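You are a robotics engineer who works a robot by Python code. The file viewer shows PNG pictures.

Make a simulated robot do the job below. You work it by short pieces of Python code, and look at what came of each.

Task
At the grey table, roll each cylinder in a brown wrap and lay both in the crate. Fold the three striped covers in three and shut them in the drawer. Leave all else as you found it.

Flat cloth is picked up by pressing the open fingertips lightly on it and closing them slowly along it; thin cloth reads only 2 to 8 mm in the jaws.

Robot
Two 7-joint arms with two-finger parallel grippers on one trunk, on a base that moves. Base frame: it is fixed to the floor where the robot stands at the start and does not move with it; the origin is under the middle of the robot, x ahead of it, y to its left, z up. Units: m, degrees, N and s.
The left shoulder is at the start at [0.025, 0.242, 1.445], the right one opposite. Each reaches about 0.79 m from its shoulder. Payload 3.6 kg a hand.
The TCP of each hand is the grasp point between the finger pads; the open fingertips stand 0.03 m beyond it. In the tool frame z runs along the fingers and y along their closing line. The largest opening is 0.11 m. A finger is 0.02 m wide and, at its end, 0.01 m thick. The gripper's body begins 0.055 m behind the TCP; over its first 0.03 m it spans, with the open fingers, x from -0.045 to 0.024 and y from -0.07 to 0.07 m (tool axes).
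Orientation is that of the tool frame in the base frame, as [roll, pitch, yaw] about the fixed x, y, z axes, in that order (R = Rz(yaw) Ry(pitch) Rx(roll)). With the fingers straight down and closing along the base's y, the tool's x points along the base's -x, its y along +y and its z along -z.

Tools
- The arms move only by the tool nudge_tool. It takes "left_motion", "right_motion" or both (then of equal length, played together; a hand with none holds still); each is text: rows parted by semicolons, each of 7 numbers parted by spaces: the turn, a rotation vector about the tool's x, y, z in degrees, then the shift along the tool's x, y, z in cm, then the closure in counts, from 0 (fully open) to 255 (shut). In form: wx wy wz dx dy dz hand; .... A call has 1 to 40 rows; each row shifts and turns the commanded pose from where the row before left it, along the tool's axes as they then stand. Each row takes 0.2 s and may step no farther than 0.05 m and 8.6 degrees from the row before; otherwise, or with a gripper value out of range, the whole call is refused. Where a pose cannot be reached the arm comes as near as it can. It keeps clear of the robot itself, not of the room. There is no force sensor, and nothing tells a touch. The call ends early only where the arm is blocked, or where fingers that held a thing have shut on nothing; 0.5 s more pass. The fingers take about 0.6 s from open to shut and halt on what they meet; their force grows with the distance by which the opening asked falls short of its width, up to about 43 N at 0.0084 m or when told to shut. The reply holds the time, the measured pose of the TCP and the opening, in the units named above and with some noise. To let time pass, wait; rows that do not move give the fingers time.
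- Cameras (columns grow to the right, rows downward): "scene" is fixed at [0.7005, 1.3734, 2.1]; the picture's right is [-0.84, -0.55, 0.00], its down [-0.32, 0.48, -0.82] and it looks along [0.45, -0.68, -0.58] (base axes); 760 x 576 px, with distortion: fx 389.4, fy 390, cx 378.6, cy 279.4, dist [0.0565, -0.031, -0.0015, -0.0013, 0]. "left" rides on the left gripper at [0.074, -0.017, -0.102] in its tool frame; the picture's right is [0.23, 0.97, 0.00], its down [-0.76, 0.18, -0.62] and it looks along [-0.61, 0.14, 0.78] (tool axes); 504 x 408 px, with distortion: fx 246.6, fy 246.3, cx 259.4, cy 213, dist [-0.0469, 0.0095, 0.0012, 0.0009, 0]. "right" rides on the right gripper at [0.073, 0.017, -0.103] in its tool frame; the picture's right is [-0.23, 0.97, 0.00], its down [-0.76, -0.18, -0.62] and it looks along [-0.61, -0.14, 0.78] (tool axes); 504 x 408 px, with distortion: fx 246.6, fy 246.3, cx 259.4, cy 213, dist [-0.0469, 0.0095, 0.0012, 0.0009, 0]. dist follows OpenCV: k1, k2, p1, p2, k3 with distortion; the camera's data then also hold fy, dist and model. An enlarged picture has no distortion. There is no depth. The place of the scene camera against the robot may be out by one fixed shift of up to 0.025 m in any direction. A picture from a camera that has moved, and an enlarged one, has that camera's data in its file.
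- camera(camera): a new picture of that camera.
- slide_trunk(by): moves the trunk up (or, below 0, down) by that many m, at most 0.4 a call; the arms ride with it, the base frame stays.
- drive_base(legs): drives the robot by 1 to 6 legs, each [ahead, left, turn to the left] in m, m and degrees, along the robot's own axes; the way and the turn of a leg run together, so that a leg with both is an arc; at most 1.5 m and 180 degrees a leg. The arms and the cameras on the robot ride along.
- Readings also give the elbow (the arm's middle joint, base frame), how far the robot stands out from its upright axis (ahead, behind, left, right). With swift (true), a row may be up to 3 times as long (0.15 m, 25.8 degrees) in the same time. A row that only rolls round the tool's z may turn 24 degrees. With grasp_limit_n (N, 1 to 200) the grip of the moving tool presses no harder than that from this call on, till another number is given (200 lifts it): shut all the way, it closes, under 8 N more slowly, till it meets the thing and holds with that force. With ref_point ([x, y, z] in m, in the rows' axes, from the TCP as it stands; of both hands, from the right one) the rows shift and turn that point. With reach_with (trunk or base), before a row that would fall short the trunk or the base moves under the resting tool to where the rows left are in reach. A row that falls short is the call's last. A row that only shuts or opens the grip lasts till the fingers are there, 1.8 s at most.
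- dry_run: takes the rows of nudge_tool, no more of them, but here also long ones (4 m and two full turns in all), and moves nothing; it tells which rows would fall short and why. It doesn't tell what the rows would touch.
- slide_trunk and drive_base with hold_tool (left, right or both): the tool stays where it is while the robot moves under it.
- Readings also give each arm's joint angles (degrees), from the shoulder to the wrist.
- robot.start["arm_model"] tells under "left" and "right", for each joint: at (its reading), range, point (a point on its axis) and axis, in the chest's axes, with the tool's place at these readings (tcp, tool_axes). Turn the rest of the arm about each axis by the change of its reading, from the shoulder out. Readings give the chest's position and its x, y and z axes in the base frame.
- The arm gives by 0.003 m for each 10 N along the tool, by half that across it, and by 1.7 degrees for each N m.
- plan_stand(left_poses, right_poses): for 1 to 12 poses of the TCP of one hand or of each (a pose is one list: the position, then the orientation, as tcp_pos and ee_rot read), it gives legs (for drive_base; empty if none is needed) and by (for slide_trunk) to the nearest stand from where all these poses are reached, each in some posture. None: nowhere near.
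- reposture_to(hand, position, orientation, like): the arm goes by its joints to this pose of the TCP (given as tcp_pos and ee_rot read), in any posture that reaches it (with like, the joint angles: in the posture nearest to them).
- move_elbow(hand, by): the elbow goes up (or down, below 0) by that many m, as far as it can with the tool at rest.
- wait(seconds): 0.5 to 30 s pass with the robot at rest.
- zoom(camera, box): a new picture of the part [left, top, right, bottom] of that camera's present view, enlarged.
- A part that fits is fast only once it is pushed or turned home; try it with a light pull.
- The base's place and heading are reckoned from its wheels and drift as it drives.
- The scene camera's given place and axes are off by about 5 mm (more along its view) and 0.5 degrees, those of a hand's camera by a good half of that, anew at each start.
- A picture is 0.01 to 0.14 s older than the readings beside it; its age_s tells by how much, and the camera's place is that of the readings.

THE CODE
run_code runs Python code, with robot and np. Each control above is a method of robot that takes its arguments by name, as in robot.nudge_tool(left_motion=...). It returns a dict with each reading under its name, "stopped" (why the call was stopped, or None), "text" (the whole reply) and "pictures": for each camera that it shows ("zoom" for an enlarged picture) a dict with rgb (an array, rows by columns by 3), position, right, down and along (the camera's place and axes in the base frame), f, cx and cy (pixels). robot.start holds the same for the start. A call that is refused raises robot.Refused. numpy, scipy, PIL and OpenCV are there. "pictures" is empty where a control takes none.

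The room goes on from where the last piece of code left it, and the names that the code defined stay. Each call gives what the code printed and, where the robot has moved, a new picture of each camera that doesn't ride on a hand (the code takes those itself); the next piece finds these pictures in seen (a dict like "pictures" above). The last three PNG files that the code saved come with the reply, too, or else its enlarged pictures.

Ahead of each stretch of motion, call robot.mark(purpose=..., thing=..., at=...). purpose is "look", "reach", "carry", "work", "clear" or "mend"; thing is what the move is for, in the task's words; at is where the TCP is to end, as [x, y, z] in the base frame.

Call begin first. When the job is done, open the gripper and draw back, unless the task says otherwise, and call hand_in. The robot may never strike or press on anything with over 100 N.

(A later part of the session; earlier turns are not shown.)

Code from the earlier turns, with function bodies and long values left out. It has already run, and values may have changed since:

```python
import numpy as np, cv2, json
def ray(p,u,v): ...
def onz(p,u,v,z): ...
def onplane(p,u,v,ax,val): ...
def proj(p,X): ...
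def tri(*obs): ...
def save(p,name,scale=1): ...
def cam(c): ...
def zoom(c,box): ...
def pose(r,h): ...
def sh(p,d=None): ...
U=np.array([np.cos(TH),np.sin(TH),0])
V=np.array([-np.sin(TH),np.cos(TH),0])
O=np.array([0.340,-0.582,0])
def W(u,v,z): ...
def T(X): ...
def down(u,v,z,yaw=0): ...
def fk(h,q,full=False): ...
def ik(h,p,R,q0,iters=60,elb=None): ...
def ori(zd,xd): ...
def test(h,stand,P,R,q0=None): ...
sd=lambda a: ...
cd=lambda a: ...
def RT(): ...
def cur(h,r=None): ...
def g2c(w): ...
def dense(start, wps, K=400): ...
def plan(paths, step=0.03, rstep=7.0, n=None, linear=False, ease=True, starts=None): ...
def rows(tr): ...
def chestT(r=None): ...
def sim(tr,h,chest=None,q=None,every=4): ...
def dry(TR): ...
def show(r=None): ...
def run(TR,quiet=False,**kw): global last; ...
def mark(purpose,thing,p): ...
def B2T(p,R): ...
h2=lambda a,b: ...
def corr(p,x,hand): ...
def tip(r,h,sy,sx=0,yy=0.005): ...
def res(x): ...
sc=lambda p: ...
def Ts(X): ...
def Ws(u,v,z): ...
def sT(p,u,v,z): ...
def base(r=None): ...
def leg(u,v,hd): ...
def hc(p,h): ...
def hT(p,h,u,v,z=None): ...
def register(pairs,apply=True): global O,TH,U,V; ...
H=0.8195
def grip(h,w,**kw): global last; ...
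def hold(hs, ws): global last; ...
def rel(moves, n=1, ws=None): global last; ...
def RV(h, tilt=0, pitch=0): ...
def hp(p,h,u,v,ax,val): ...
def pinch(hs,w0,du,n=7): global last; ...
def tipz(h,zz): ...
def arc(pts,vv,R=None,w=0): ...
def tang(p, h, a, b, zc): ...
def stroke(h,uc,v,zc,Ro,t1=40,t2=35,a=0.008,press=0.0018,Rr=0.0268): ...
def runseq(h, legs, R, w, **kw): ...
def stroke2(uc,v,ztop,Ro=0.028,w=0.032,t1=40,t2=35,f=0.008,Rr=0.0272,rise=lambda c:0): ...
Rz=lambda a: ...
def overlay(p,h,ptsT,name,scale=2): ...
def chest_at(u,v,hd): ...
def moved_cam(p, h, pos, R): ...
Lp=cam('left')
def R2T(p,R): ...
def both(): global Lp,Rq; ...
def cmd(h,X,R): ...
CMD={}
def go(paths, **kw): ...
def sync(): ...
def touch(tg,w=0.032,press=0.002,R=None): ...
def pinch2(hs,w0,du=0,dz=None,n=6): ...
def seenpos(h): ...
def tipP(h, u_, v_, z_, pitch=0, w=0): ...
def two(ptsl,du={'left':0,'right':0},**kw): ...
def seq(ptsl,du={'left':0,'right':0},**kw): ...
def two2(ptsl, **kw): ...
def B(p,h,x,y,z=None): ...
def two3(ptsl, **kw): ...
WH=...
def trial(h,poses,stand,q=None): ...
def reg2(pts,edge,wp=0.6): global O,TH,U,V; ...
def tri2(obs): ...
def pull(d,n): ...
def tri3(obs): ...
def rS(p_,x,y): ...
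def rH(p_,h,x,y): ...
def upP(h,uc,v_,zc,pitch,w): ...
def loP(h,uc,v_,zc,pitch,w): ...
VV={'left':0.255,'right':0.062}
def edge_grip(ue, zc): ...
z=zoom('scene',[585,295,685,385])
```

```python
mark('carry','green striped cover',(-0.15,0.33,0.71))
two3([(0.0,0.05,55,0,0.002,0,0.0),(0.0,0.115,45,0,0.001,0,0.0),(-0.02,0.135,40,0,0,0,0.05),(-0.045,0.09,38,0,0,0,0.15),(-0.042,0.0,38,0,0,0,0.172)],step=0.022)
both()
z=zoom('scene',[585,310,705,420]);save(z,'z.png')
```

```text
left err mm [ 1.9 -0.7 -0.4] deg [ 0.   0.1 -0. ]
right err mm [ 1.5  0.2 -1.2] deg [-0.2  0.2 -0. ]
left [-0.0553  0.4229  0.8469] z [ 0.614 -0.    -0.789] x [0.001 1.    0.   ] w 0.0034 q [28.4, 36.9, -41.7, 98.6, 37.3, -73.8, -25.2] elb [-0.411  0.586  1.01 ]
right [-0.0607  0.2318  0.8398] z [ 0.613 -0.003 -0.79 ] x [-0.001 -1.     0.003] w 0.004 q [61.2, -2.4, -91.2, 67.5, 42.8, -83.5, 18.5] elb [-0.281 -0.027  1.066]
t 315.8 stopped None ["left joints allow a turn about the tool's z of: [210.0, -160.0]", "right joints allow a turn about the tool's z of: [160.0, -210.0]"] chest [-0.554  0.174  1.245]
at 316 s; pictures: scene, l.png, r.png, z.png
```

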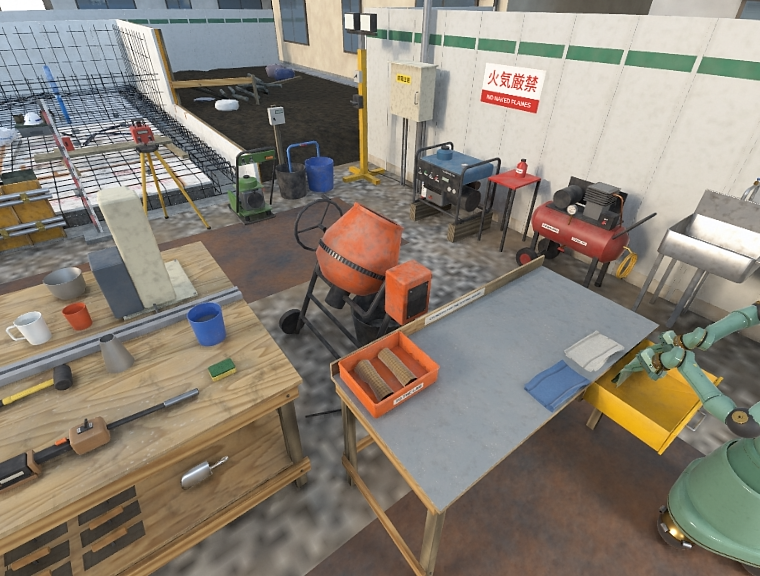

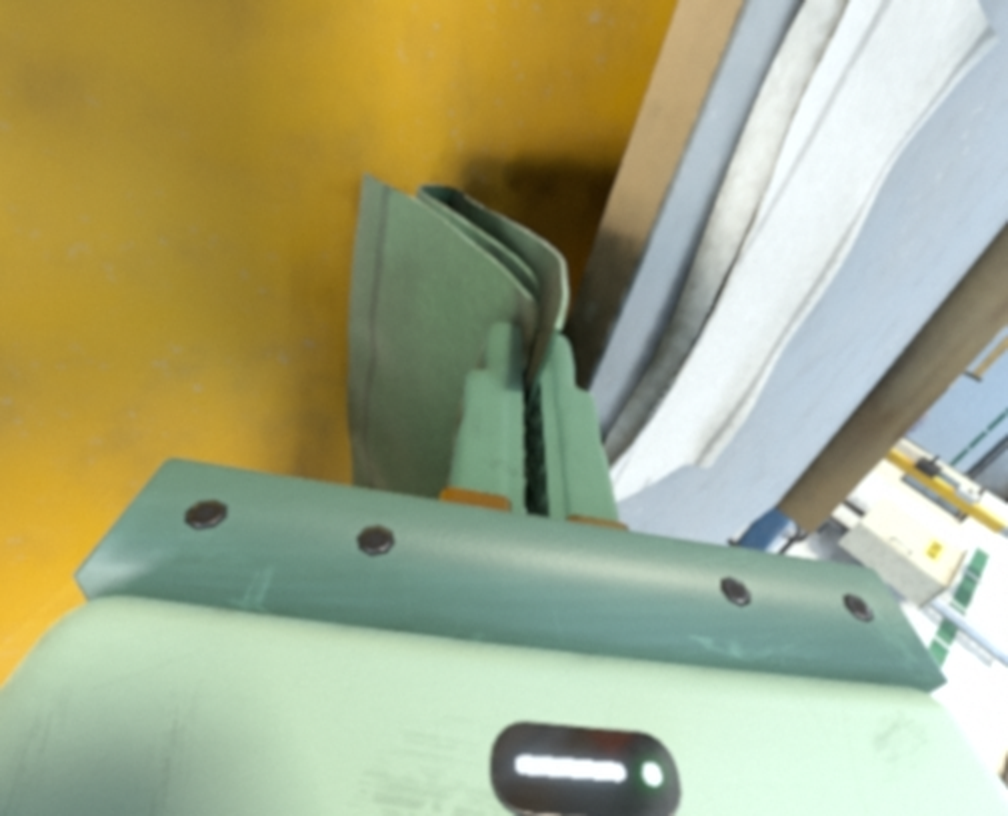

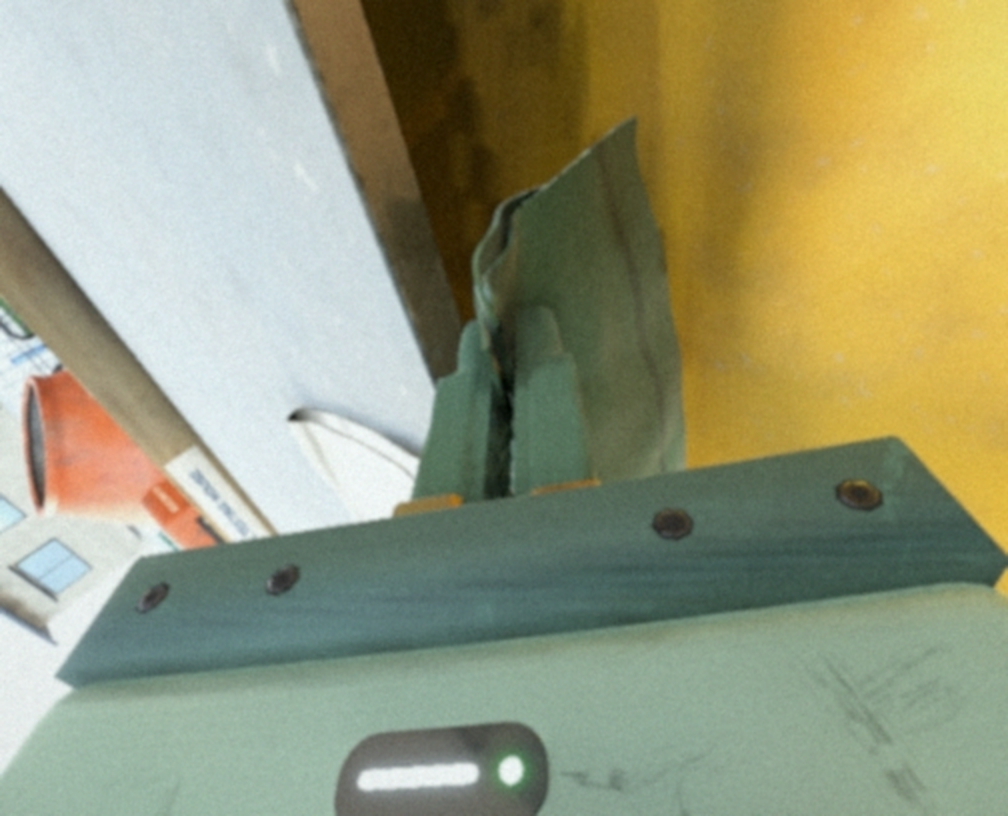

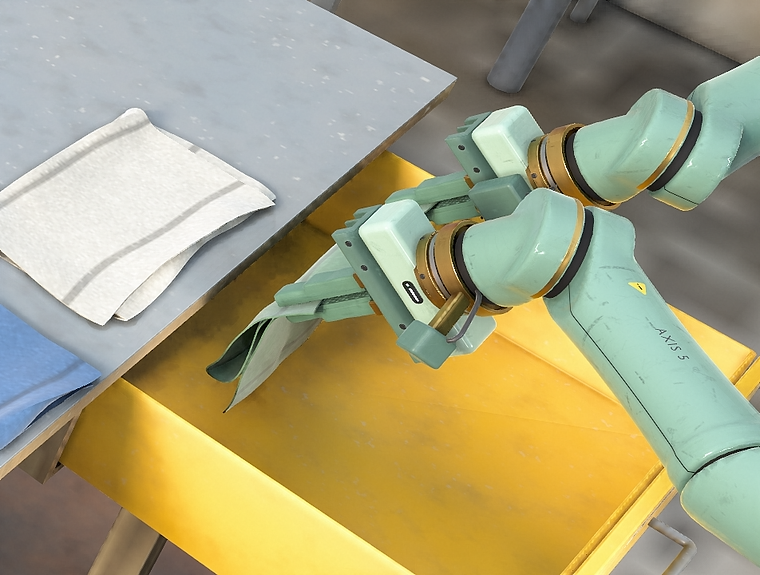

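```python
print(tri3([rH(Lp,'l',364,174),rS(z,224,412)]),tri3([rH(Lp,'l',425,188),rS(z,212,375)]))
two3([(-0.036,-0.028,38,0,0,0,0.178),(-0.052,-0.052,36,0,0,0,0.18),(-0.088,-0.092,32,0,0,0,0.18),(-0.125,-0.134,29,0,0,0.002,0.18)],step=0.013)
both()
z=zoom('scene',[585,325,705,435]);save(z,'z.png')
```

```text
(array([-0.0458,  0.447 ,  0.7086]), [2.6, 2.6]) (array([-0.0292,  0.449 ,  0.7353]), [1.0, 1.0])
left err mm [ 1.5 -0.4 -0. ] deg [-0.   0.1  0.3]
right err mm [ 1.4  0.6 -0.5] deg [-0.1  0.3 -0. ]
left [-0.1344  0.4312  0.7153] z [ 0.483  0.002 -0.875] x [-0.005  1.     0.   ] w 0.0034 q [18.6, 35.3, -46.3, 87.7, 29.5, -60.4, -26.5] elb [-0.453  0.579  0.987]
right [-0.1402  0.2402  0.7114] z [ 0.48  -0.002 -0.877] x [-0.001 -1.     0.002] w 0.004 q [49.3, -8.9, -97.8, 51.4, 37.8, -69.7, 17.2] elb [-0.33   0.007  1.02 ]
t 319.7 stopped None ["left joints allow a turn about the tool's z of: [220.0, -150.0]", "right joints allow a turn about the tool's z of: [130.0, -210.0]"] chest [-0.554  0.174  1.245]
at 320 s; pictures: scene, l.png, r.png, z.png
```

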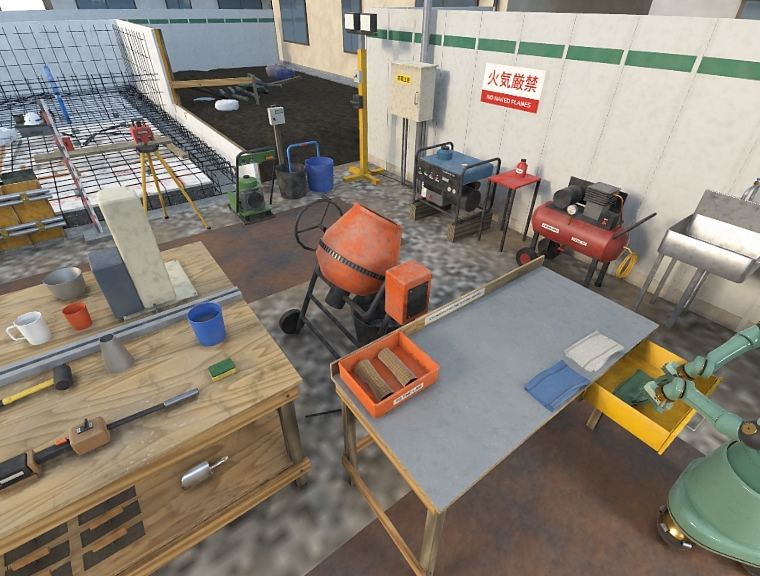

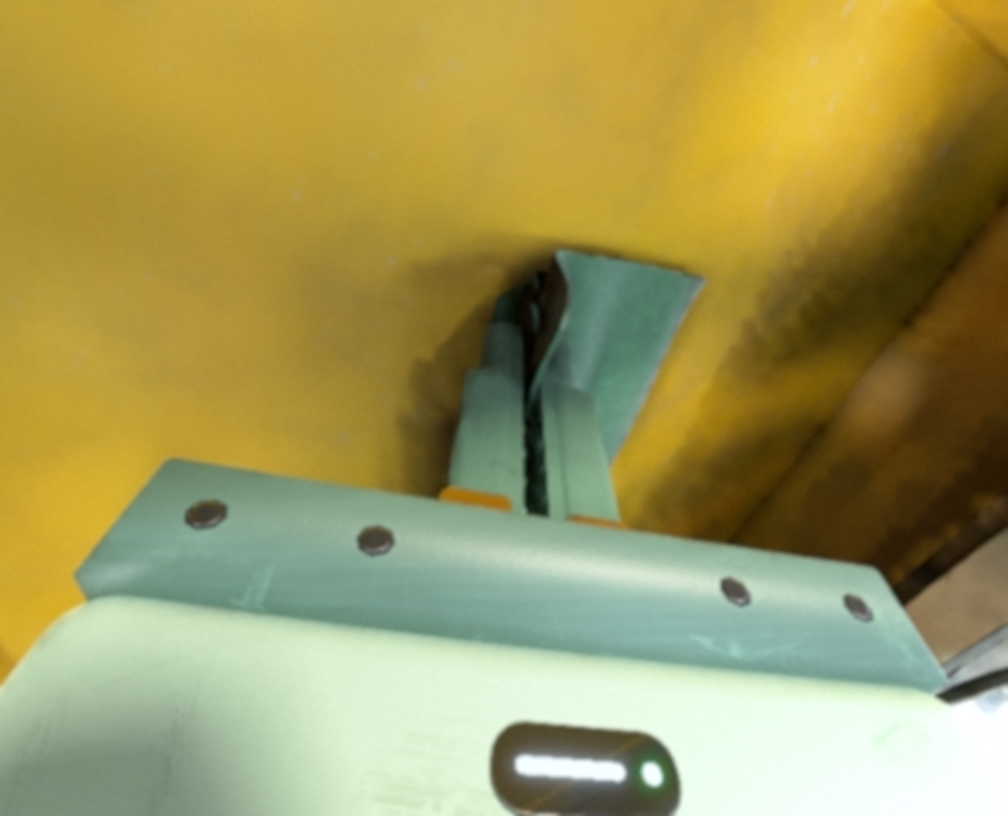

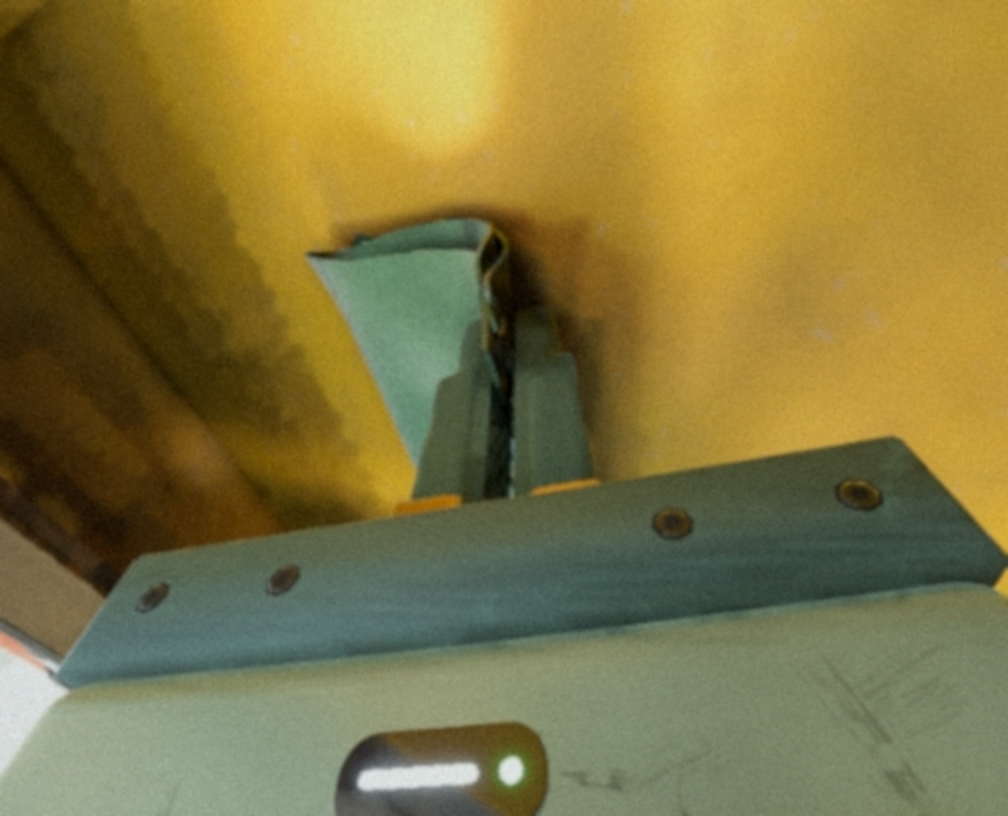

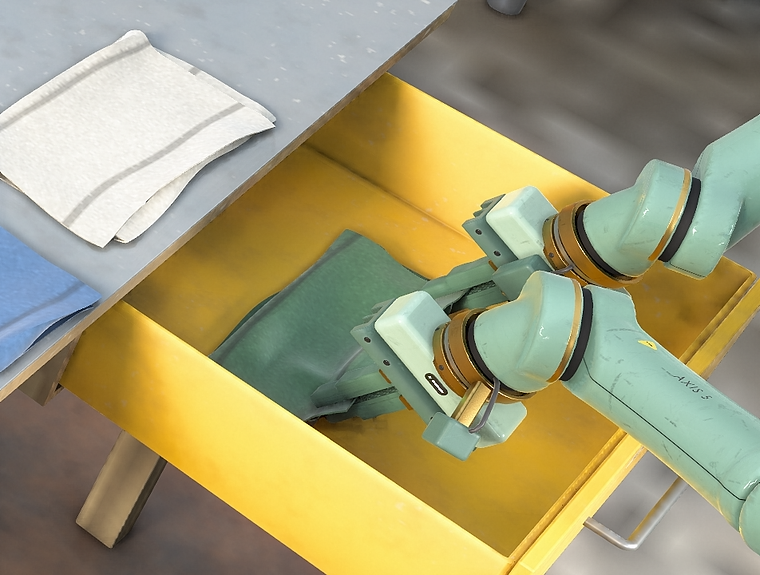

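```python
zl=zoom('left',[220,105,360,215]);zr=zoom('right',[145,95,290,210]);save(zl,'zl.png',2);save(zr,'zr.png',2)
print(hT(Lp,'l',*h2(705,279),0.68).round(3),hT(Rq,'r',*h2(306,254),0.68).round(3),hT(Rq,'r',*h2(357,236),0.673).round(3))
```

```text
[-0.05   0.459  0.68 ] [-0.04   0.212  0.68 ] [-0.062  0.21   0.673]
at 320 s; pictures: zl.png, zr.png
```

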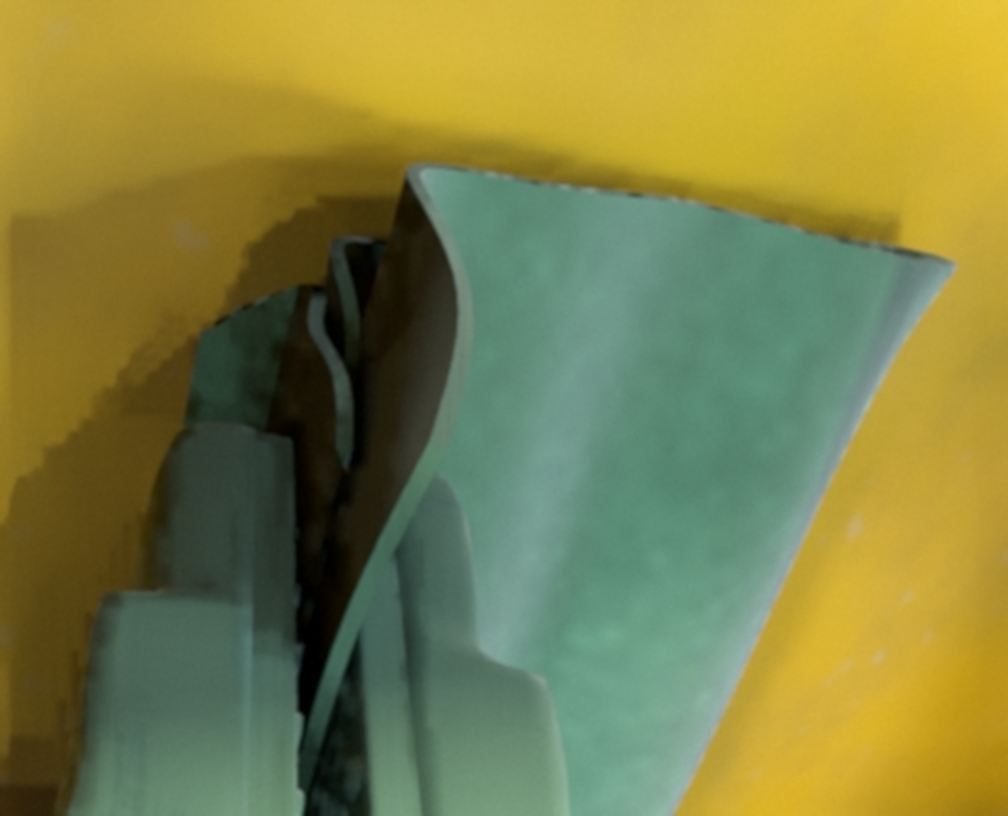

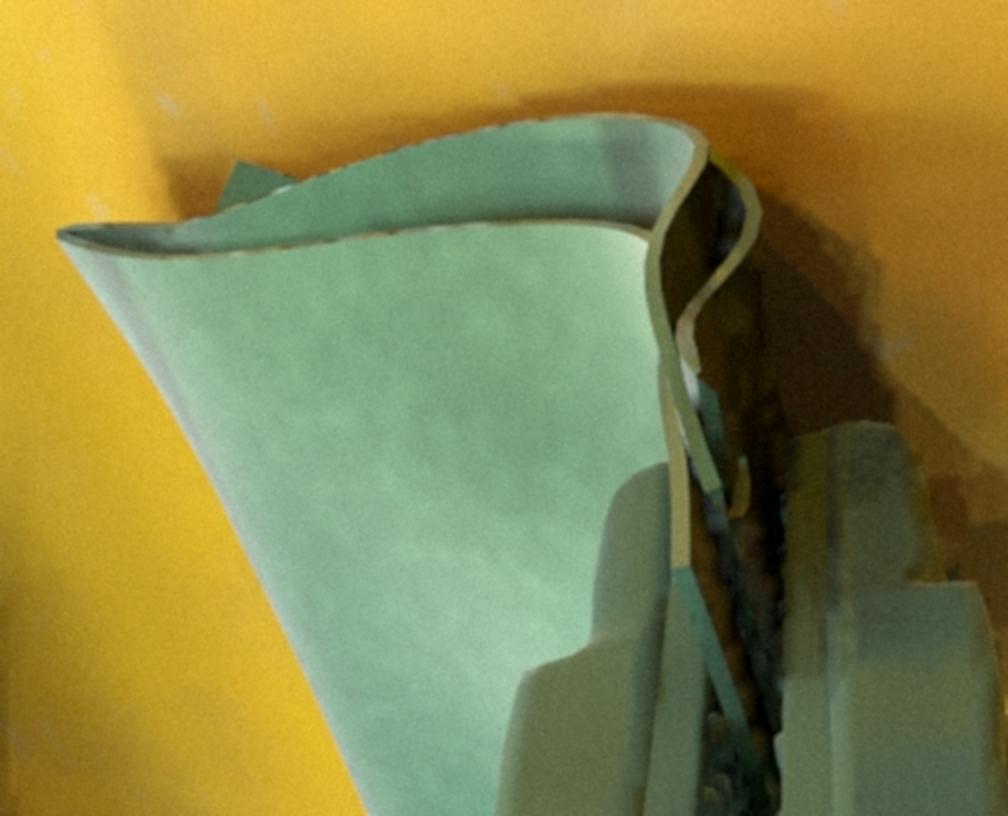

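```python
FLO=0.671-H
mark('mend','green striped cover',(-0.165,0.338,0.71))
two3([(-0.08,FLO+0.07,33,0,0,0.001,0.18),(-0.04,FLO+0.112,38,0,0,0,0.18),(-0.018,FLO+0.116,38,0,0,0,0.18)],step=0.018,quiet=True)
both()
LAY=[(-0.032,0.102,37),(-0.065,0.085,35),(-0.105,0.057,32),(-0.135,0.030,29),(-0.151,0.013,28)]
two3([(a,FLO+b,c,0,0,0.001,0.18) for a,b,c in LAY],step=0.013)
both()
z=zoom('scene',[585,325,705,435]);save(z,'z.png')
```

```text
left err mm [ 1.8 -0.4 -0.1] deg [-0.2  0.3 -0. ]
right err mm [ 0.9 -0.  -0.3] deg [0.1 0.  0.1]
left [-0.1596  0.4312  0.7139] z [ 0.465 -0.003 -0.885] x [ 0.001  1.    -0.003] w 0.0034 q [15.4, 37.3, -46.2, 91.9, 29.3, -61.7, -24.6] elb [-0.468  0.588  0.989]
right [-0.1662  0.2396  0.7094] z [ 0.469  0.002 -0.883] x [ 0.001 -1.    -0.002] w 0.004 q [47.4, -6.5, -97.8, 57.8, 36.8, -74.3, 21.0] elb [-0.335 -0.005  1.011]
t 327.2 stopped None ["left joints allow a turn about the tool's z of: [220.0, -150.0]", "right joints allow a turn about the tool's z of: [120.0, -210.0]"] chest [-0.554  0.174  1.245]
at 327 s; pictures: scene, l.png, r.png, z.png
```

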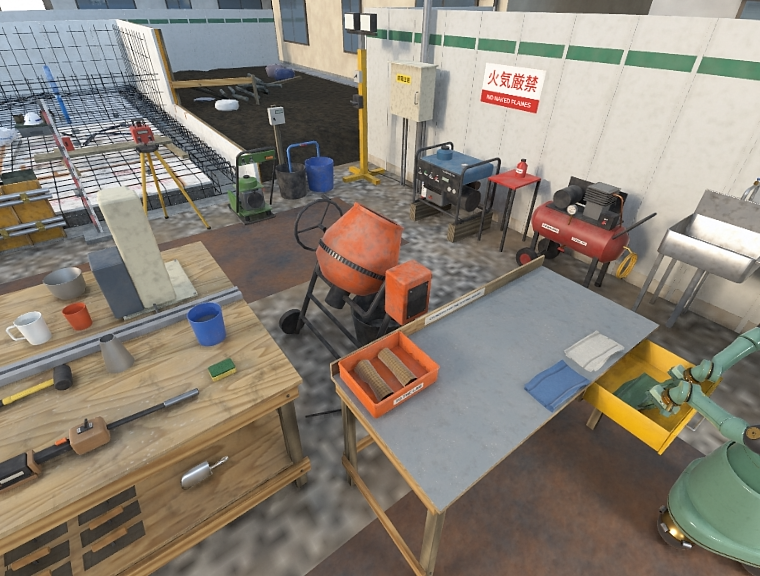

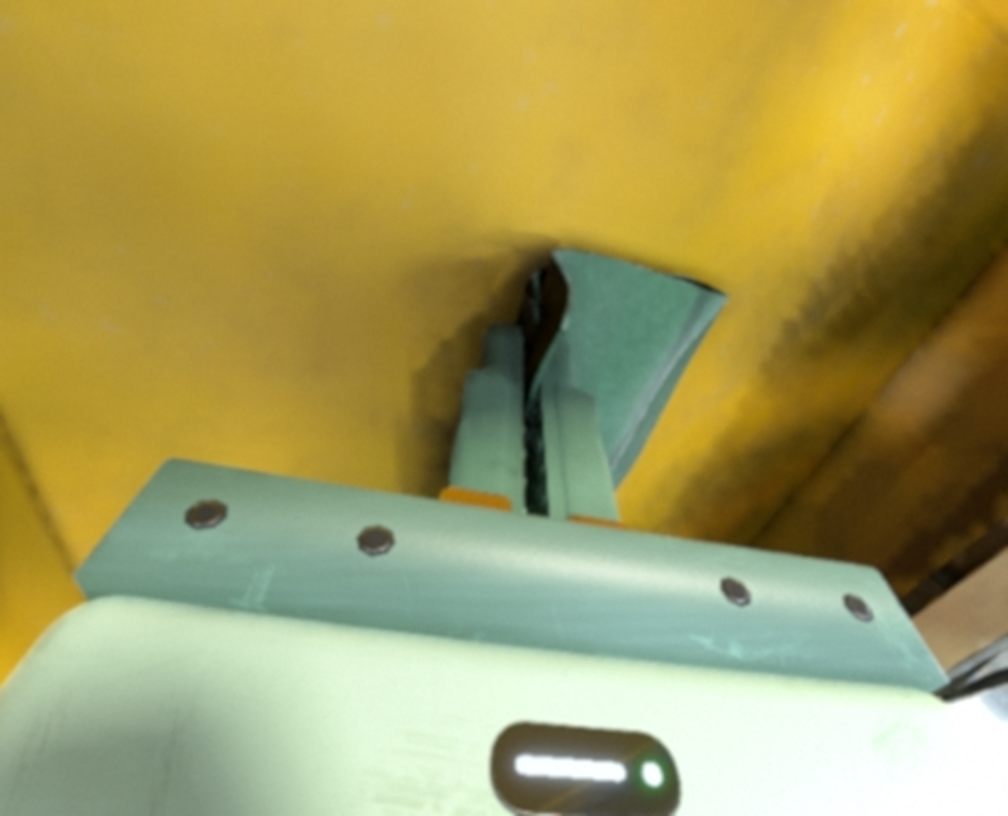

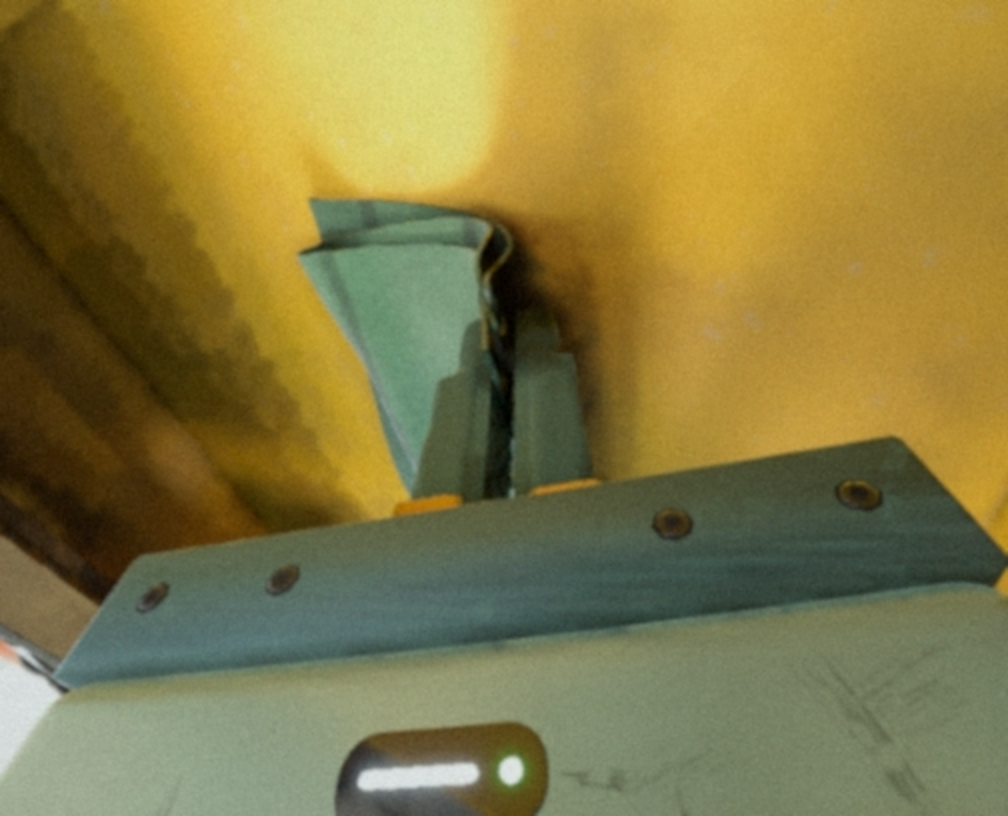

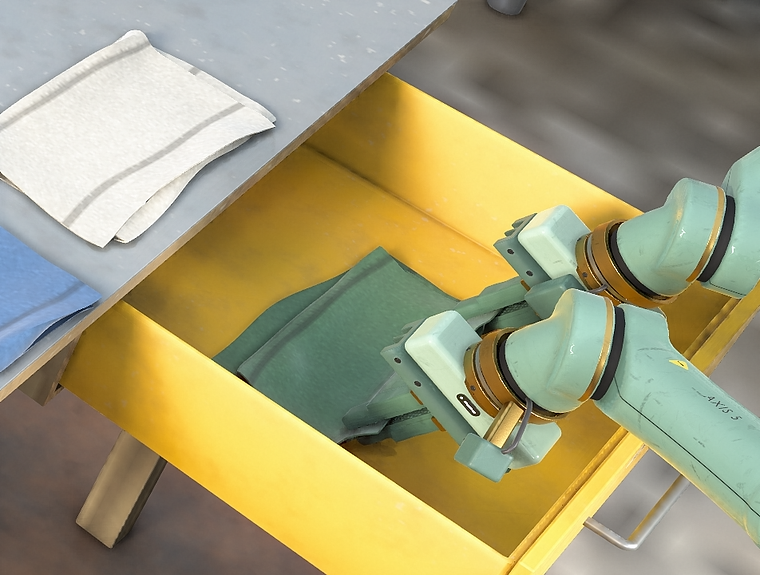

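```python
def release_in(dv,zf):
    two3([(-0.151+0.011*cd(28),zf+0.013+0.011*sd(28),28,0.025,0,0.001,dv)],n=3,ease=False,quiet=True)
    two3([(-0.160,zf+0.045,24,0.028,0,0,dv),(-0.145,zf+0.085,26,0.035,0,0,dv)],step=0.014,quiet=True)
mark('clear','green striped cover',(-0.15,0.338,0.78))
release_in(0.18,FLO)
both()
z=zoom('scene',[585,325,705,435]);save(z,'z.png')
```

```text
at 331 s; pictures: scene, l.png, r.png, z.png
```

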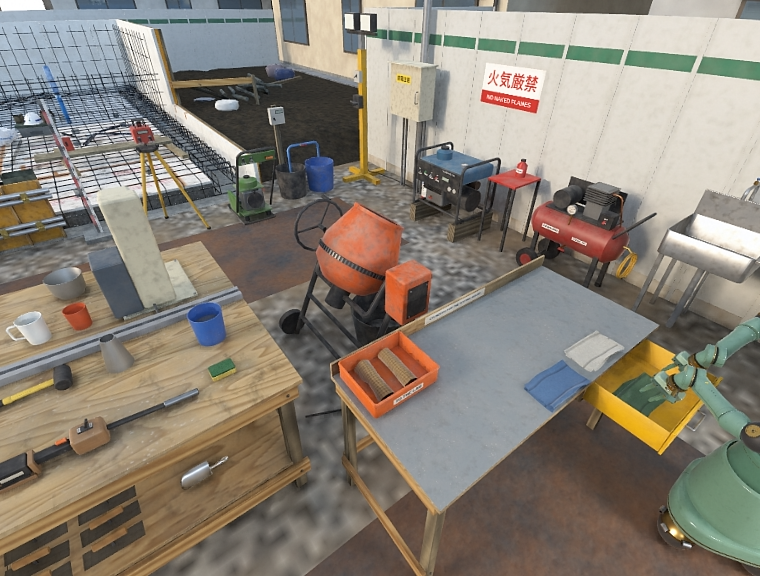

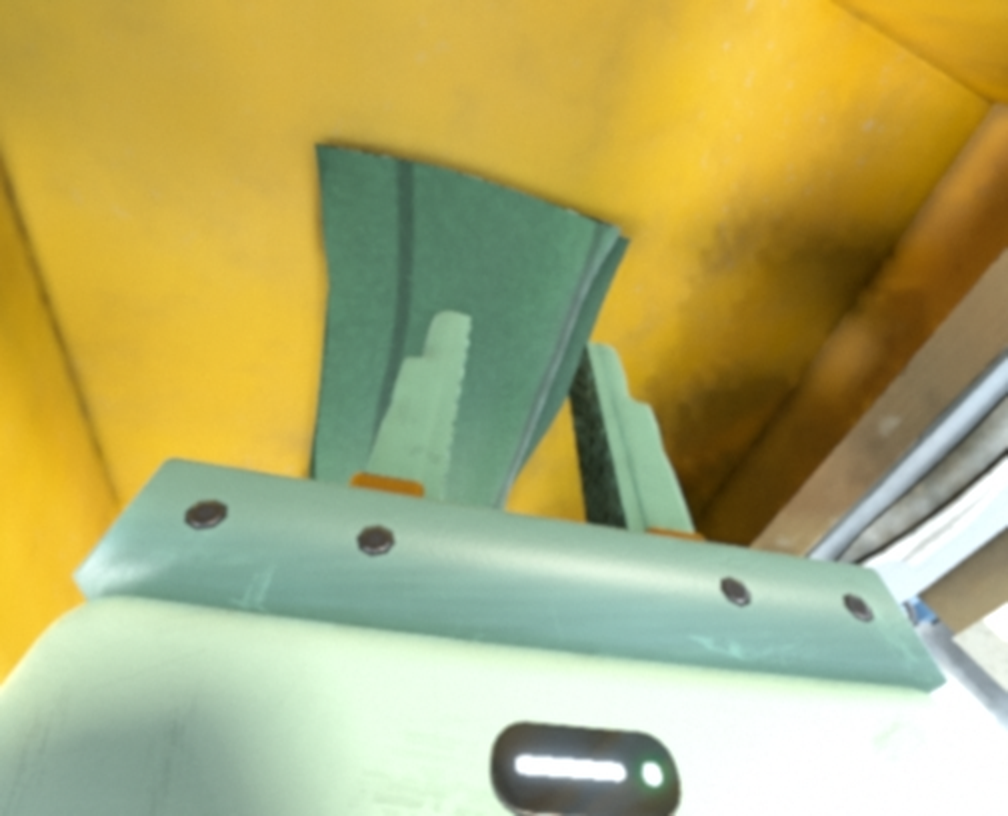

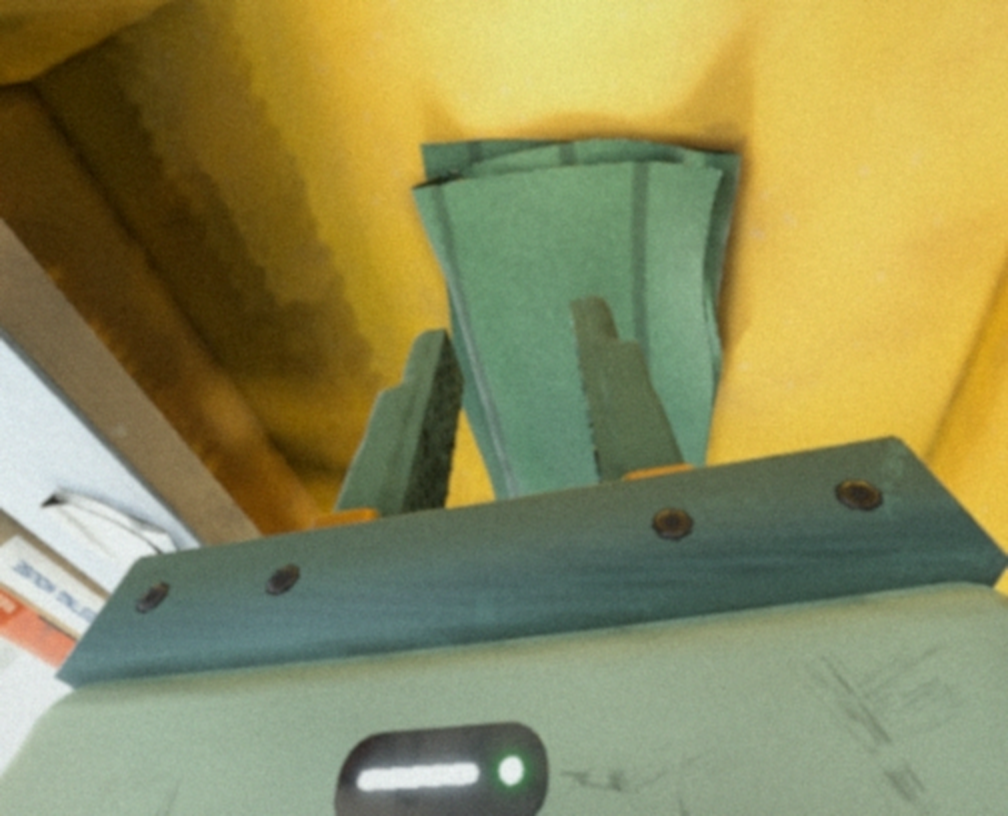

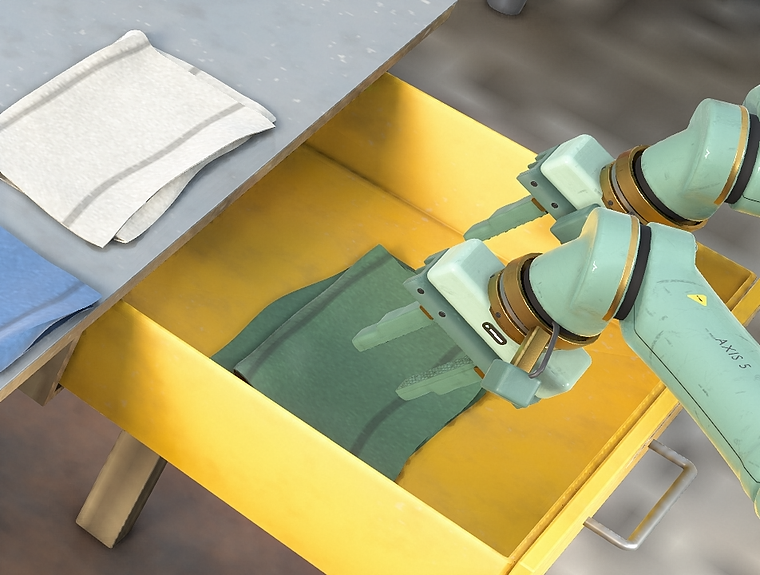

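```python
GRN={'NL':hT(Lp,'l',*h2(316,144),0.675),'FL':hT(Lp,'l',*h2(630,240),0.673),'NR':hT(Rq,'r',*h2(741,155),0.675),'FR':hT(Rq,'r',*h2(421,144),0.673)}
print({k:v.round(3).tolist() for k,v in GRN.items()})
mark('reach','white striped cover',(-0.03,0.43,H+0.03))
go({'left':[tipP('left',-0.10,0.41,0.015,36,0.05),upP('left',-0.012,0.256,0.058,50,0.088)],'right':[tipP('right',-0.10,0.225,0.015,36,0.05),upP('right',-0.012,0.091,0.058,50,0.088)]},step=0.03,quiet=True)
last=robot.drive_base(legs=[leg(-0.592,0.43,0)]);sync();show();print(base())
both()
```

```text
{'NL': [-0.191, 0.469, 0.675], 'FL': [-0.046, 0.446, 0.673], 'NR': [-0.199, 0.215, 0.675], 'FR': [-0.073, 0.194, 0.673]}
left [-0.0582  0.5094  0.8667] z [ 0.766  0.001 -0.643] x [-0.001  1.     0.   ] w 0.0862 q [29.3, 14.6, -51.0, 95.9, 10.5, -81.7, -10.0] elb [-0.392  0.728  0.968]
right [-0.0626  0.3454  0.8597] z [ 0.763 -0.001 -0.647] x [-0.002 -1.    -0.002] w 0.0862 q [60.6, 24.7, -94.3, 95.7, 27.6, -83.6, 26.7] elb [-0.296  0.083  1.07 ]
t 336.1 stopped None [] chest [-0.553  0.432  1.244]
(np.float64(-0.5879806143752082), np.float64(0.4314068978167767), np.float64(-0.440883558138065))
at 336 s; pictures: scene, l.png, r.png
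```

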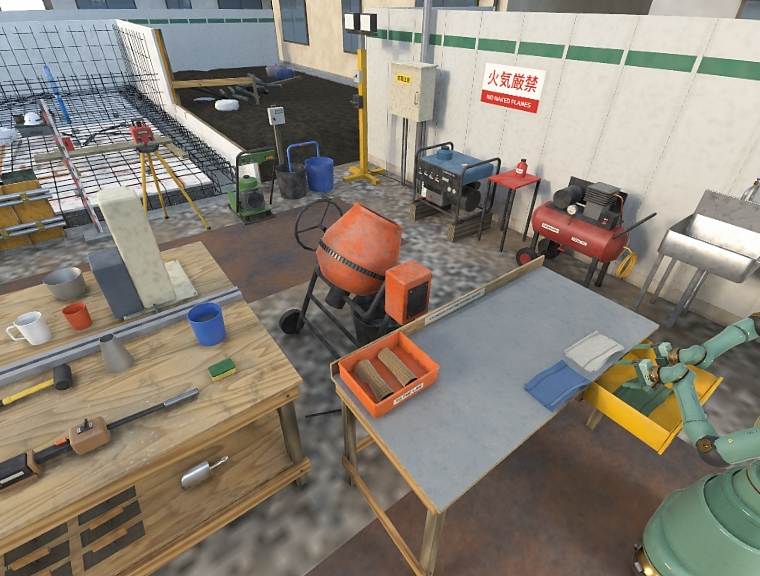

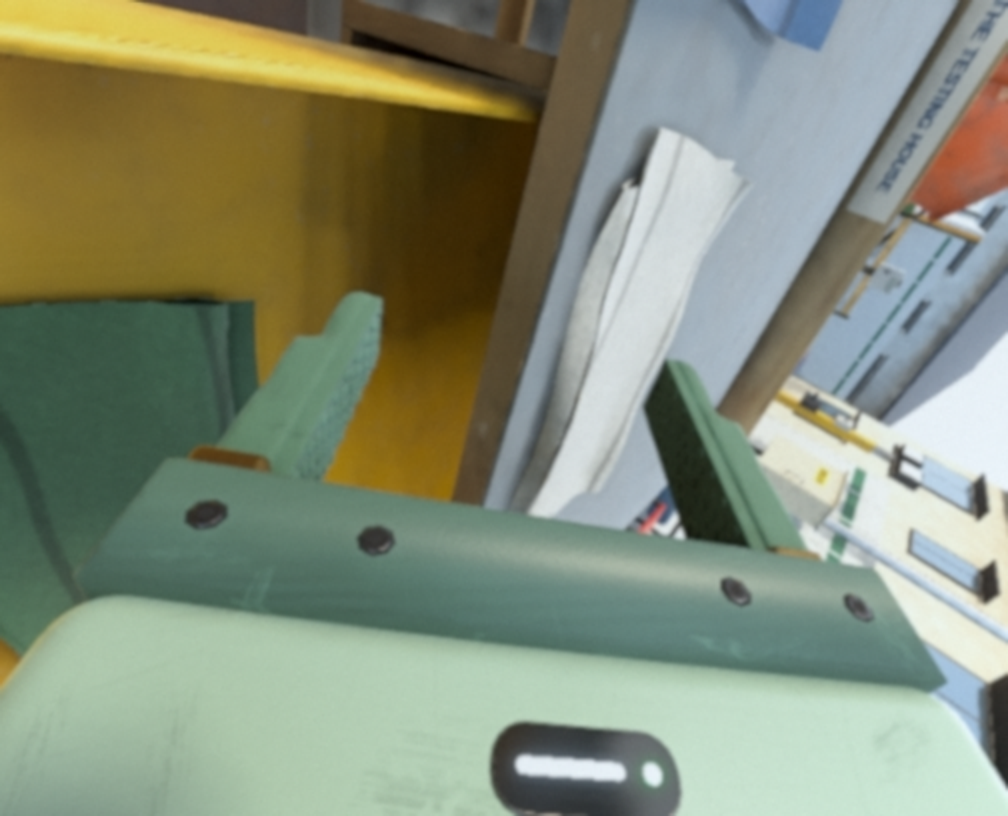

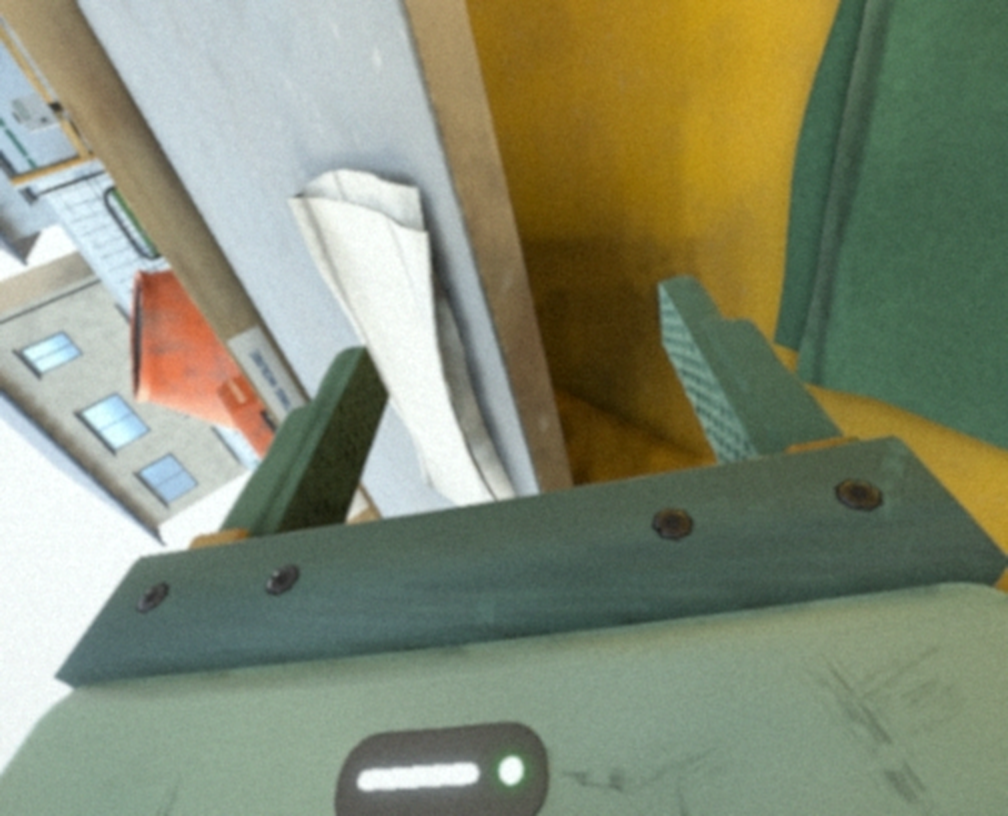

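```python
print('edge L',[hT(Lp,'l',*h2(*a),0.818).round(3).tolist() for a in [(636,3),(560,245),(487,503)]])
print('edge R',[hT(Rq,'r',*h2(*a),0.8165).round(3).tolist() for a in [(403,3),(470,260),(537,492)]])
print('white L',hT(Lp,'l',*h2(659,127),0.822).round(3),hT(Lp,'l',*h2(624,183),0.823).round(3),WH['topNL'].round(3),WH['foldNL'].round(3))
print('white R',hT(Rq,'r',*h2(418,186),0.819).round(3),hT(Rq,'r',*h2(428,231),0.823).round(3),WH['foldNR'].round(3),WH['topNR'].round(3))
print('wall',hT(Lp,'l',*h2(530,120),0.78).round(3),hT(Lp,'l',*h2(3,52),0.78).round(3),'green',hT(Lp,'l',*h2(254,301),0.673).round(3),hT(Rq,'r',*h2(777,342),0.673).round(3))
zl=zoom('left',[240,50,390,260]);save(zl,'zl.png',2)
```

```text
edge L [[0.01, 0.605, 0.818], [0.006, 0.534, 0.818], [0.006, 0.394, 0.818]]
edge R [[0.008, 0.258, 0.816], [0.014, 0.338, 0.816], [0.018, 0.472, 0.816]]
white L [0.043 0.576 0.822] [0.029 0.557 0.823] [0.026 0.573 0.824] [0.017 0.552 0.824]
white R [0.031 0.309 0.819] [0.027 0.325 0.823] [0.021 0.306 0.824] [0.013 0.321 0.826]
wall [0.022 0.566 0.78 ] [-0.126  0.568  0.78 ] green [-0.038  0.452  0.673] [-0.039  0.438  0.673]
at 336 s; pictures: zl.png
```

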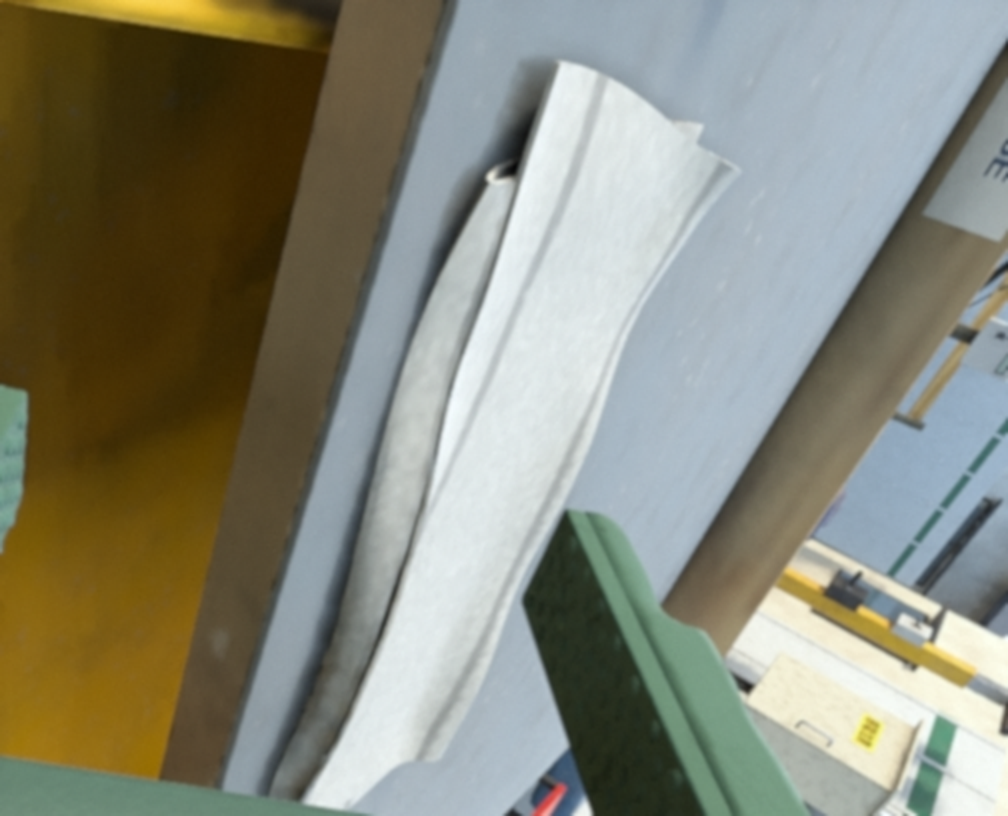

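```python
O=O+0.0095*U+0.004*V;sync();print(np.round(base(),3))
VV={'left':0.515,'right':0.35}
ZG={'left':-0.0008,'right':0.003}
def land(ul):
    go({h:[upP(h,ul[h]-0.012,VV[h],0.034,50,0.088),upP(h,ul[h],VV[h],0.012,50,0.088),upP(h,ul[h],VV[h],ZG[h],50,0.088)] for h in VV},step=0.014)
mark('reach','white striped cover',(0.005,0.43,H-0.012))
land({'left':0.053,'right':0.058})
both()
```

```text
[-0.597  0.427 -0.441]
left err mm [ 0.7 -0.1  1. ] deg [-0.  -0.1 -0.2]
right err mm [ 0.1 -0.4  1.7] deg [-0.  -0.2 -0. ]
left [0.0051 0.5115 0.81  ] z [ 0.767 -0.003 -0.641] x [0.004 1.    0.   ] w 0.0865 q [38.9, 9.5, -54.1, 67.9, 5.2, -59.6, -12.7] elb [-0.356  0.696  0.991]
right [0.0054 0.3472 0.8073] z [ 0.768 -0.001 -0.64 ] x [-0.001 -1.     0.   ] w 0.0865 q [62.0, 13.1, -97.4, 65.3, 21.6, -60.1, 19.7] elb [-0.29   0.141  1.067]
t 338.5 stopped None ["left joints allow a turn about the tool's z of: [230.0, -110.0]", "right joints allow a turn about the tool's z of: [220.0, -220.0]"] chest [-0.563  0.427  1.244]
at 338 s; pictures: scene, l.png, r.png
```

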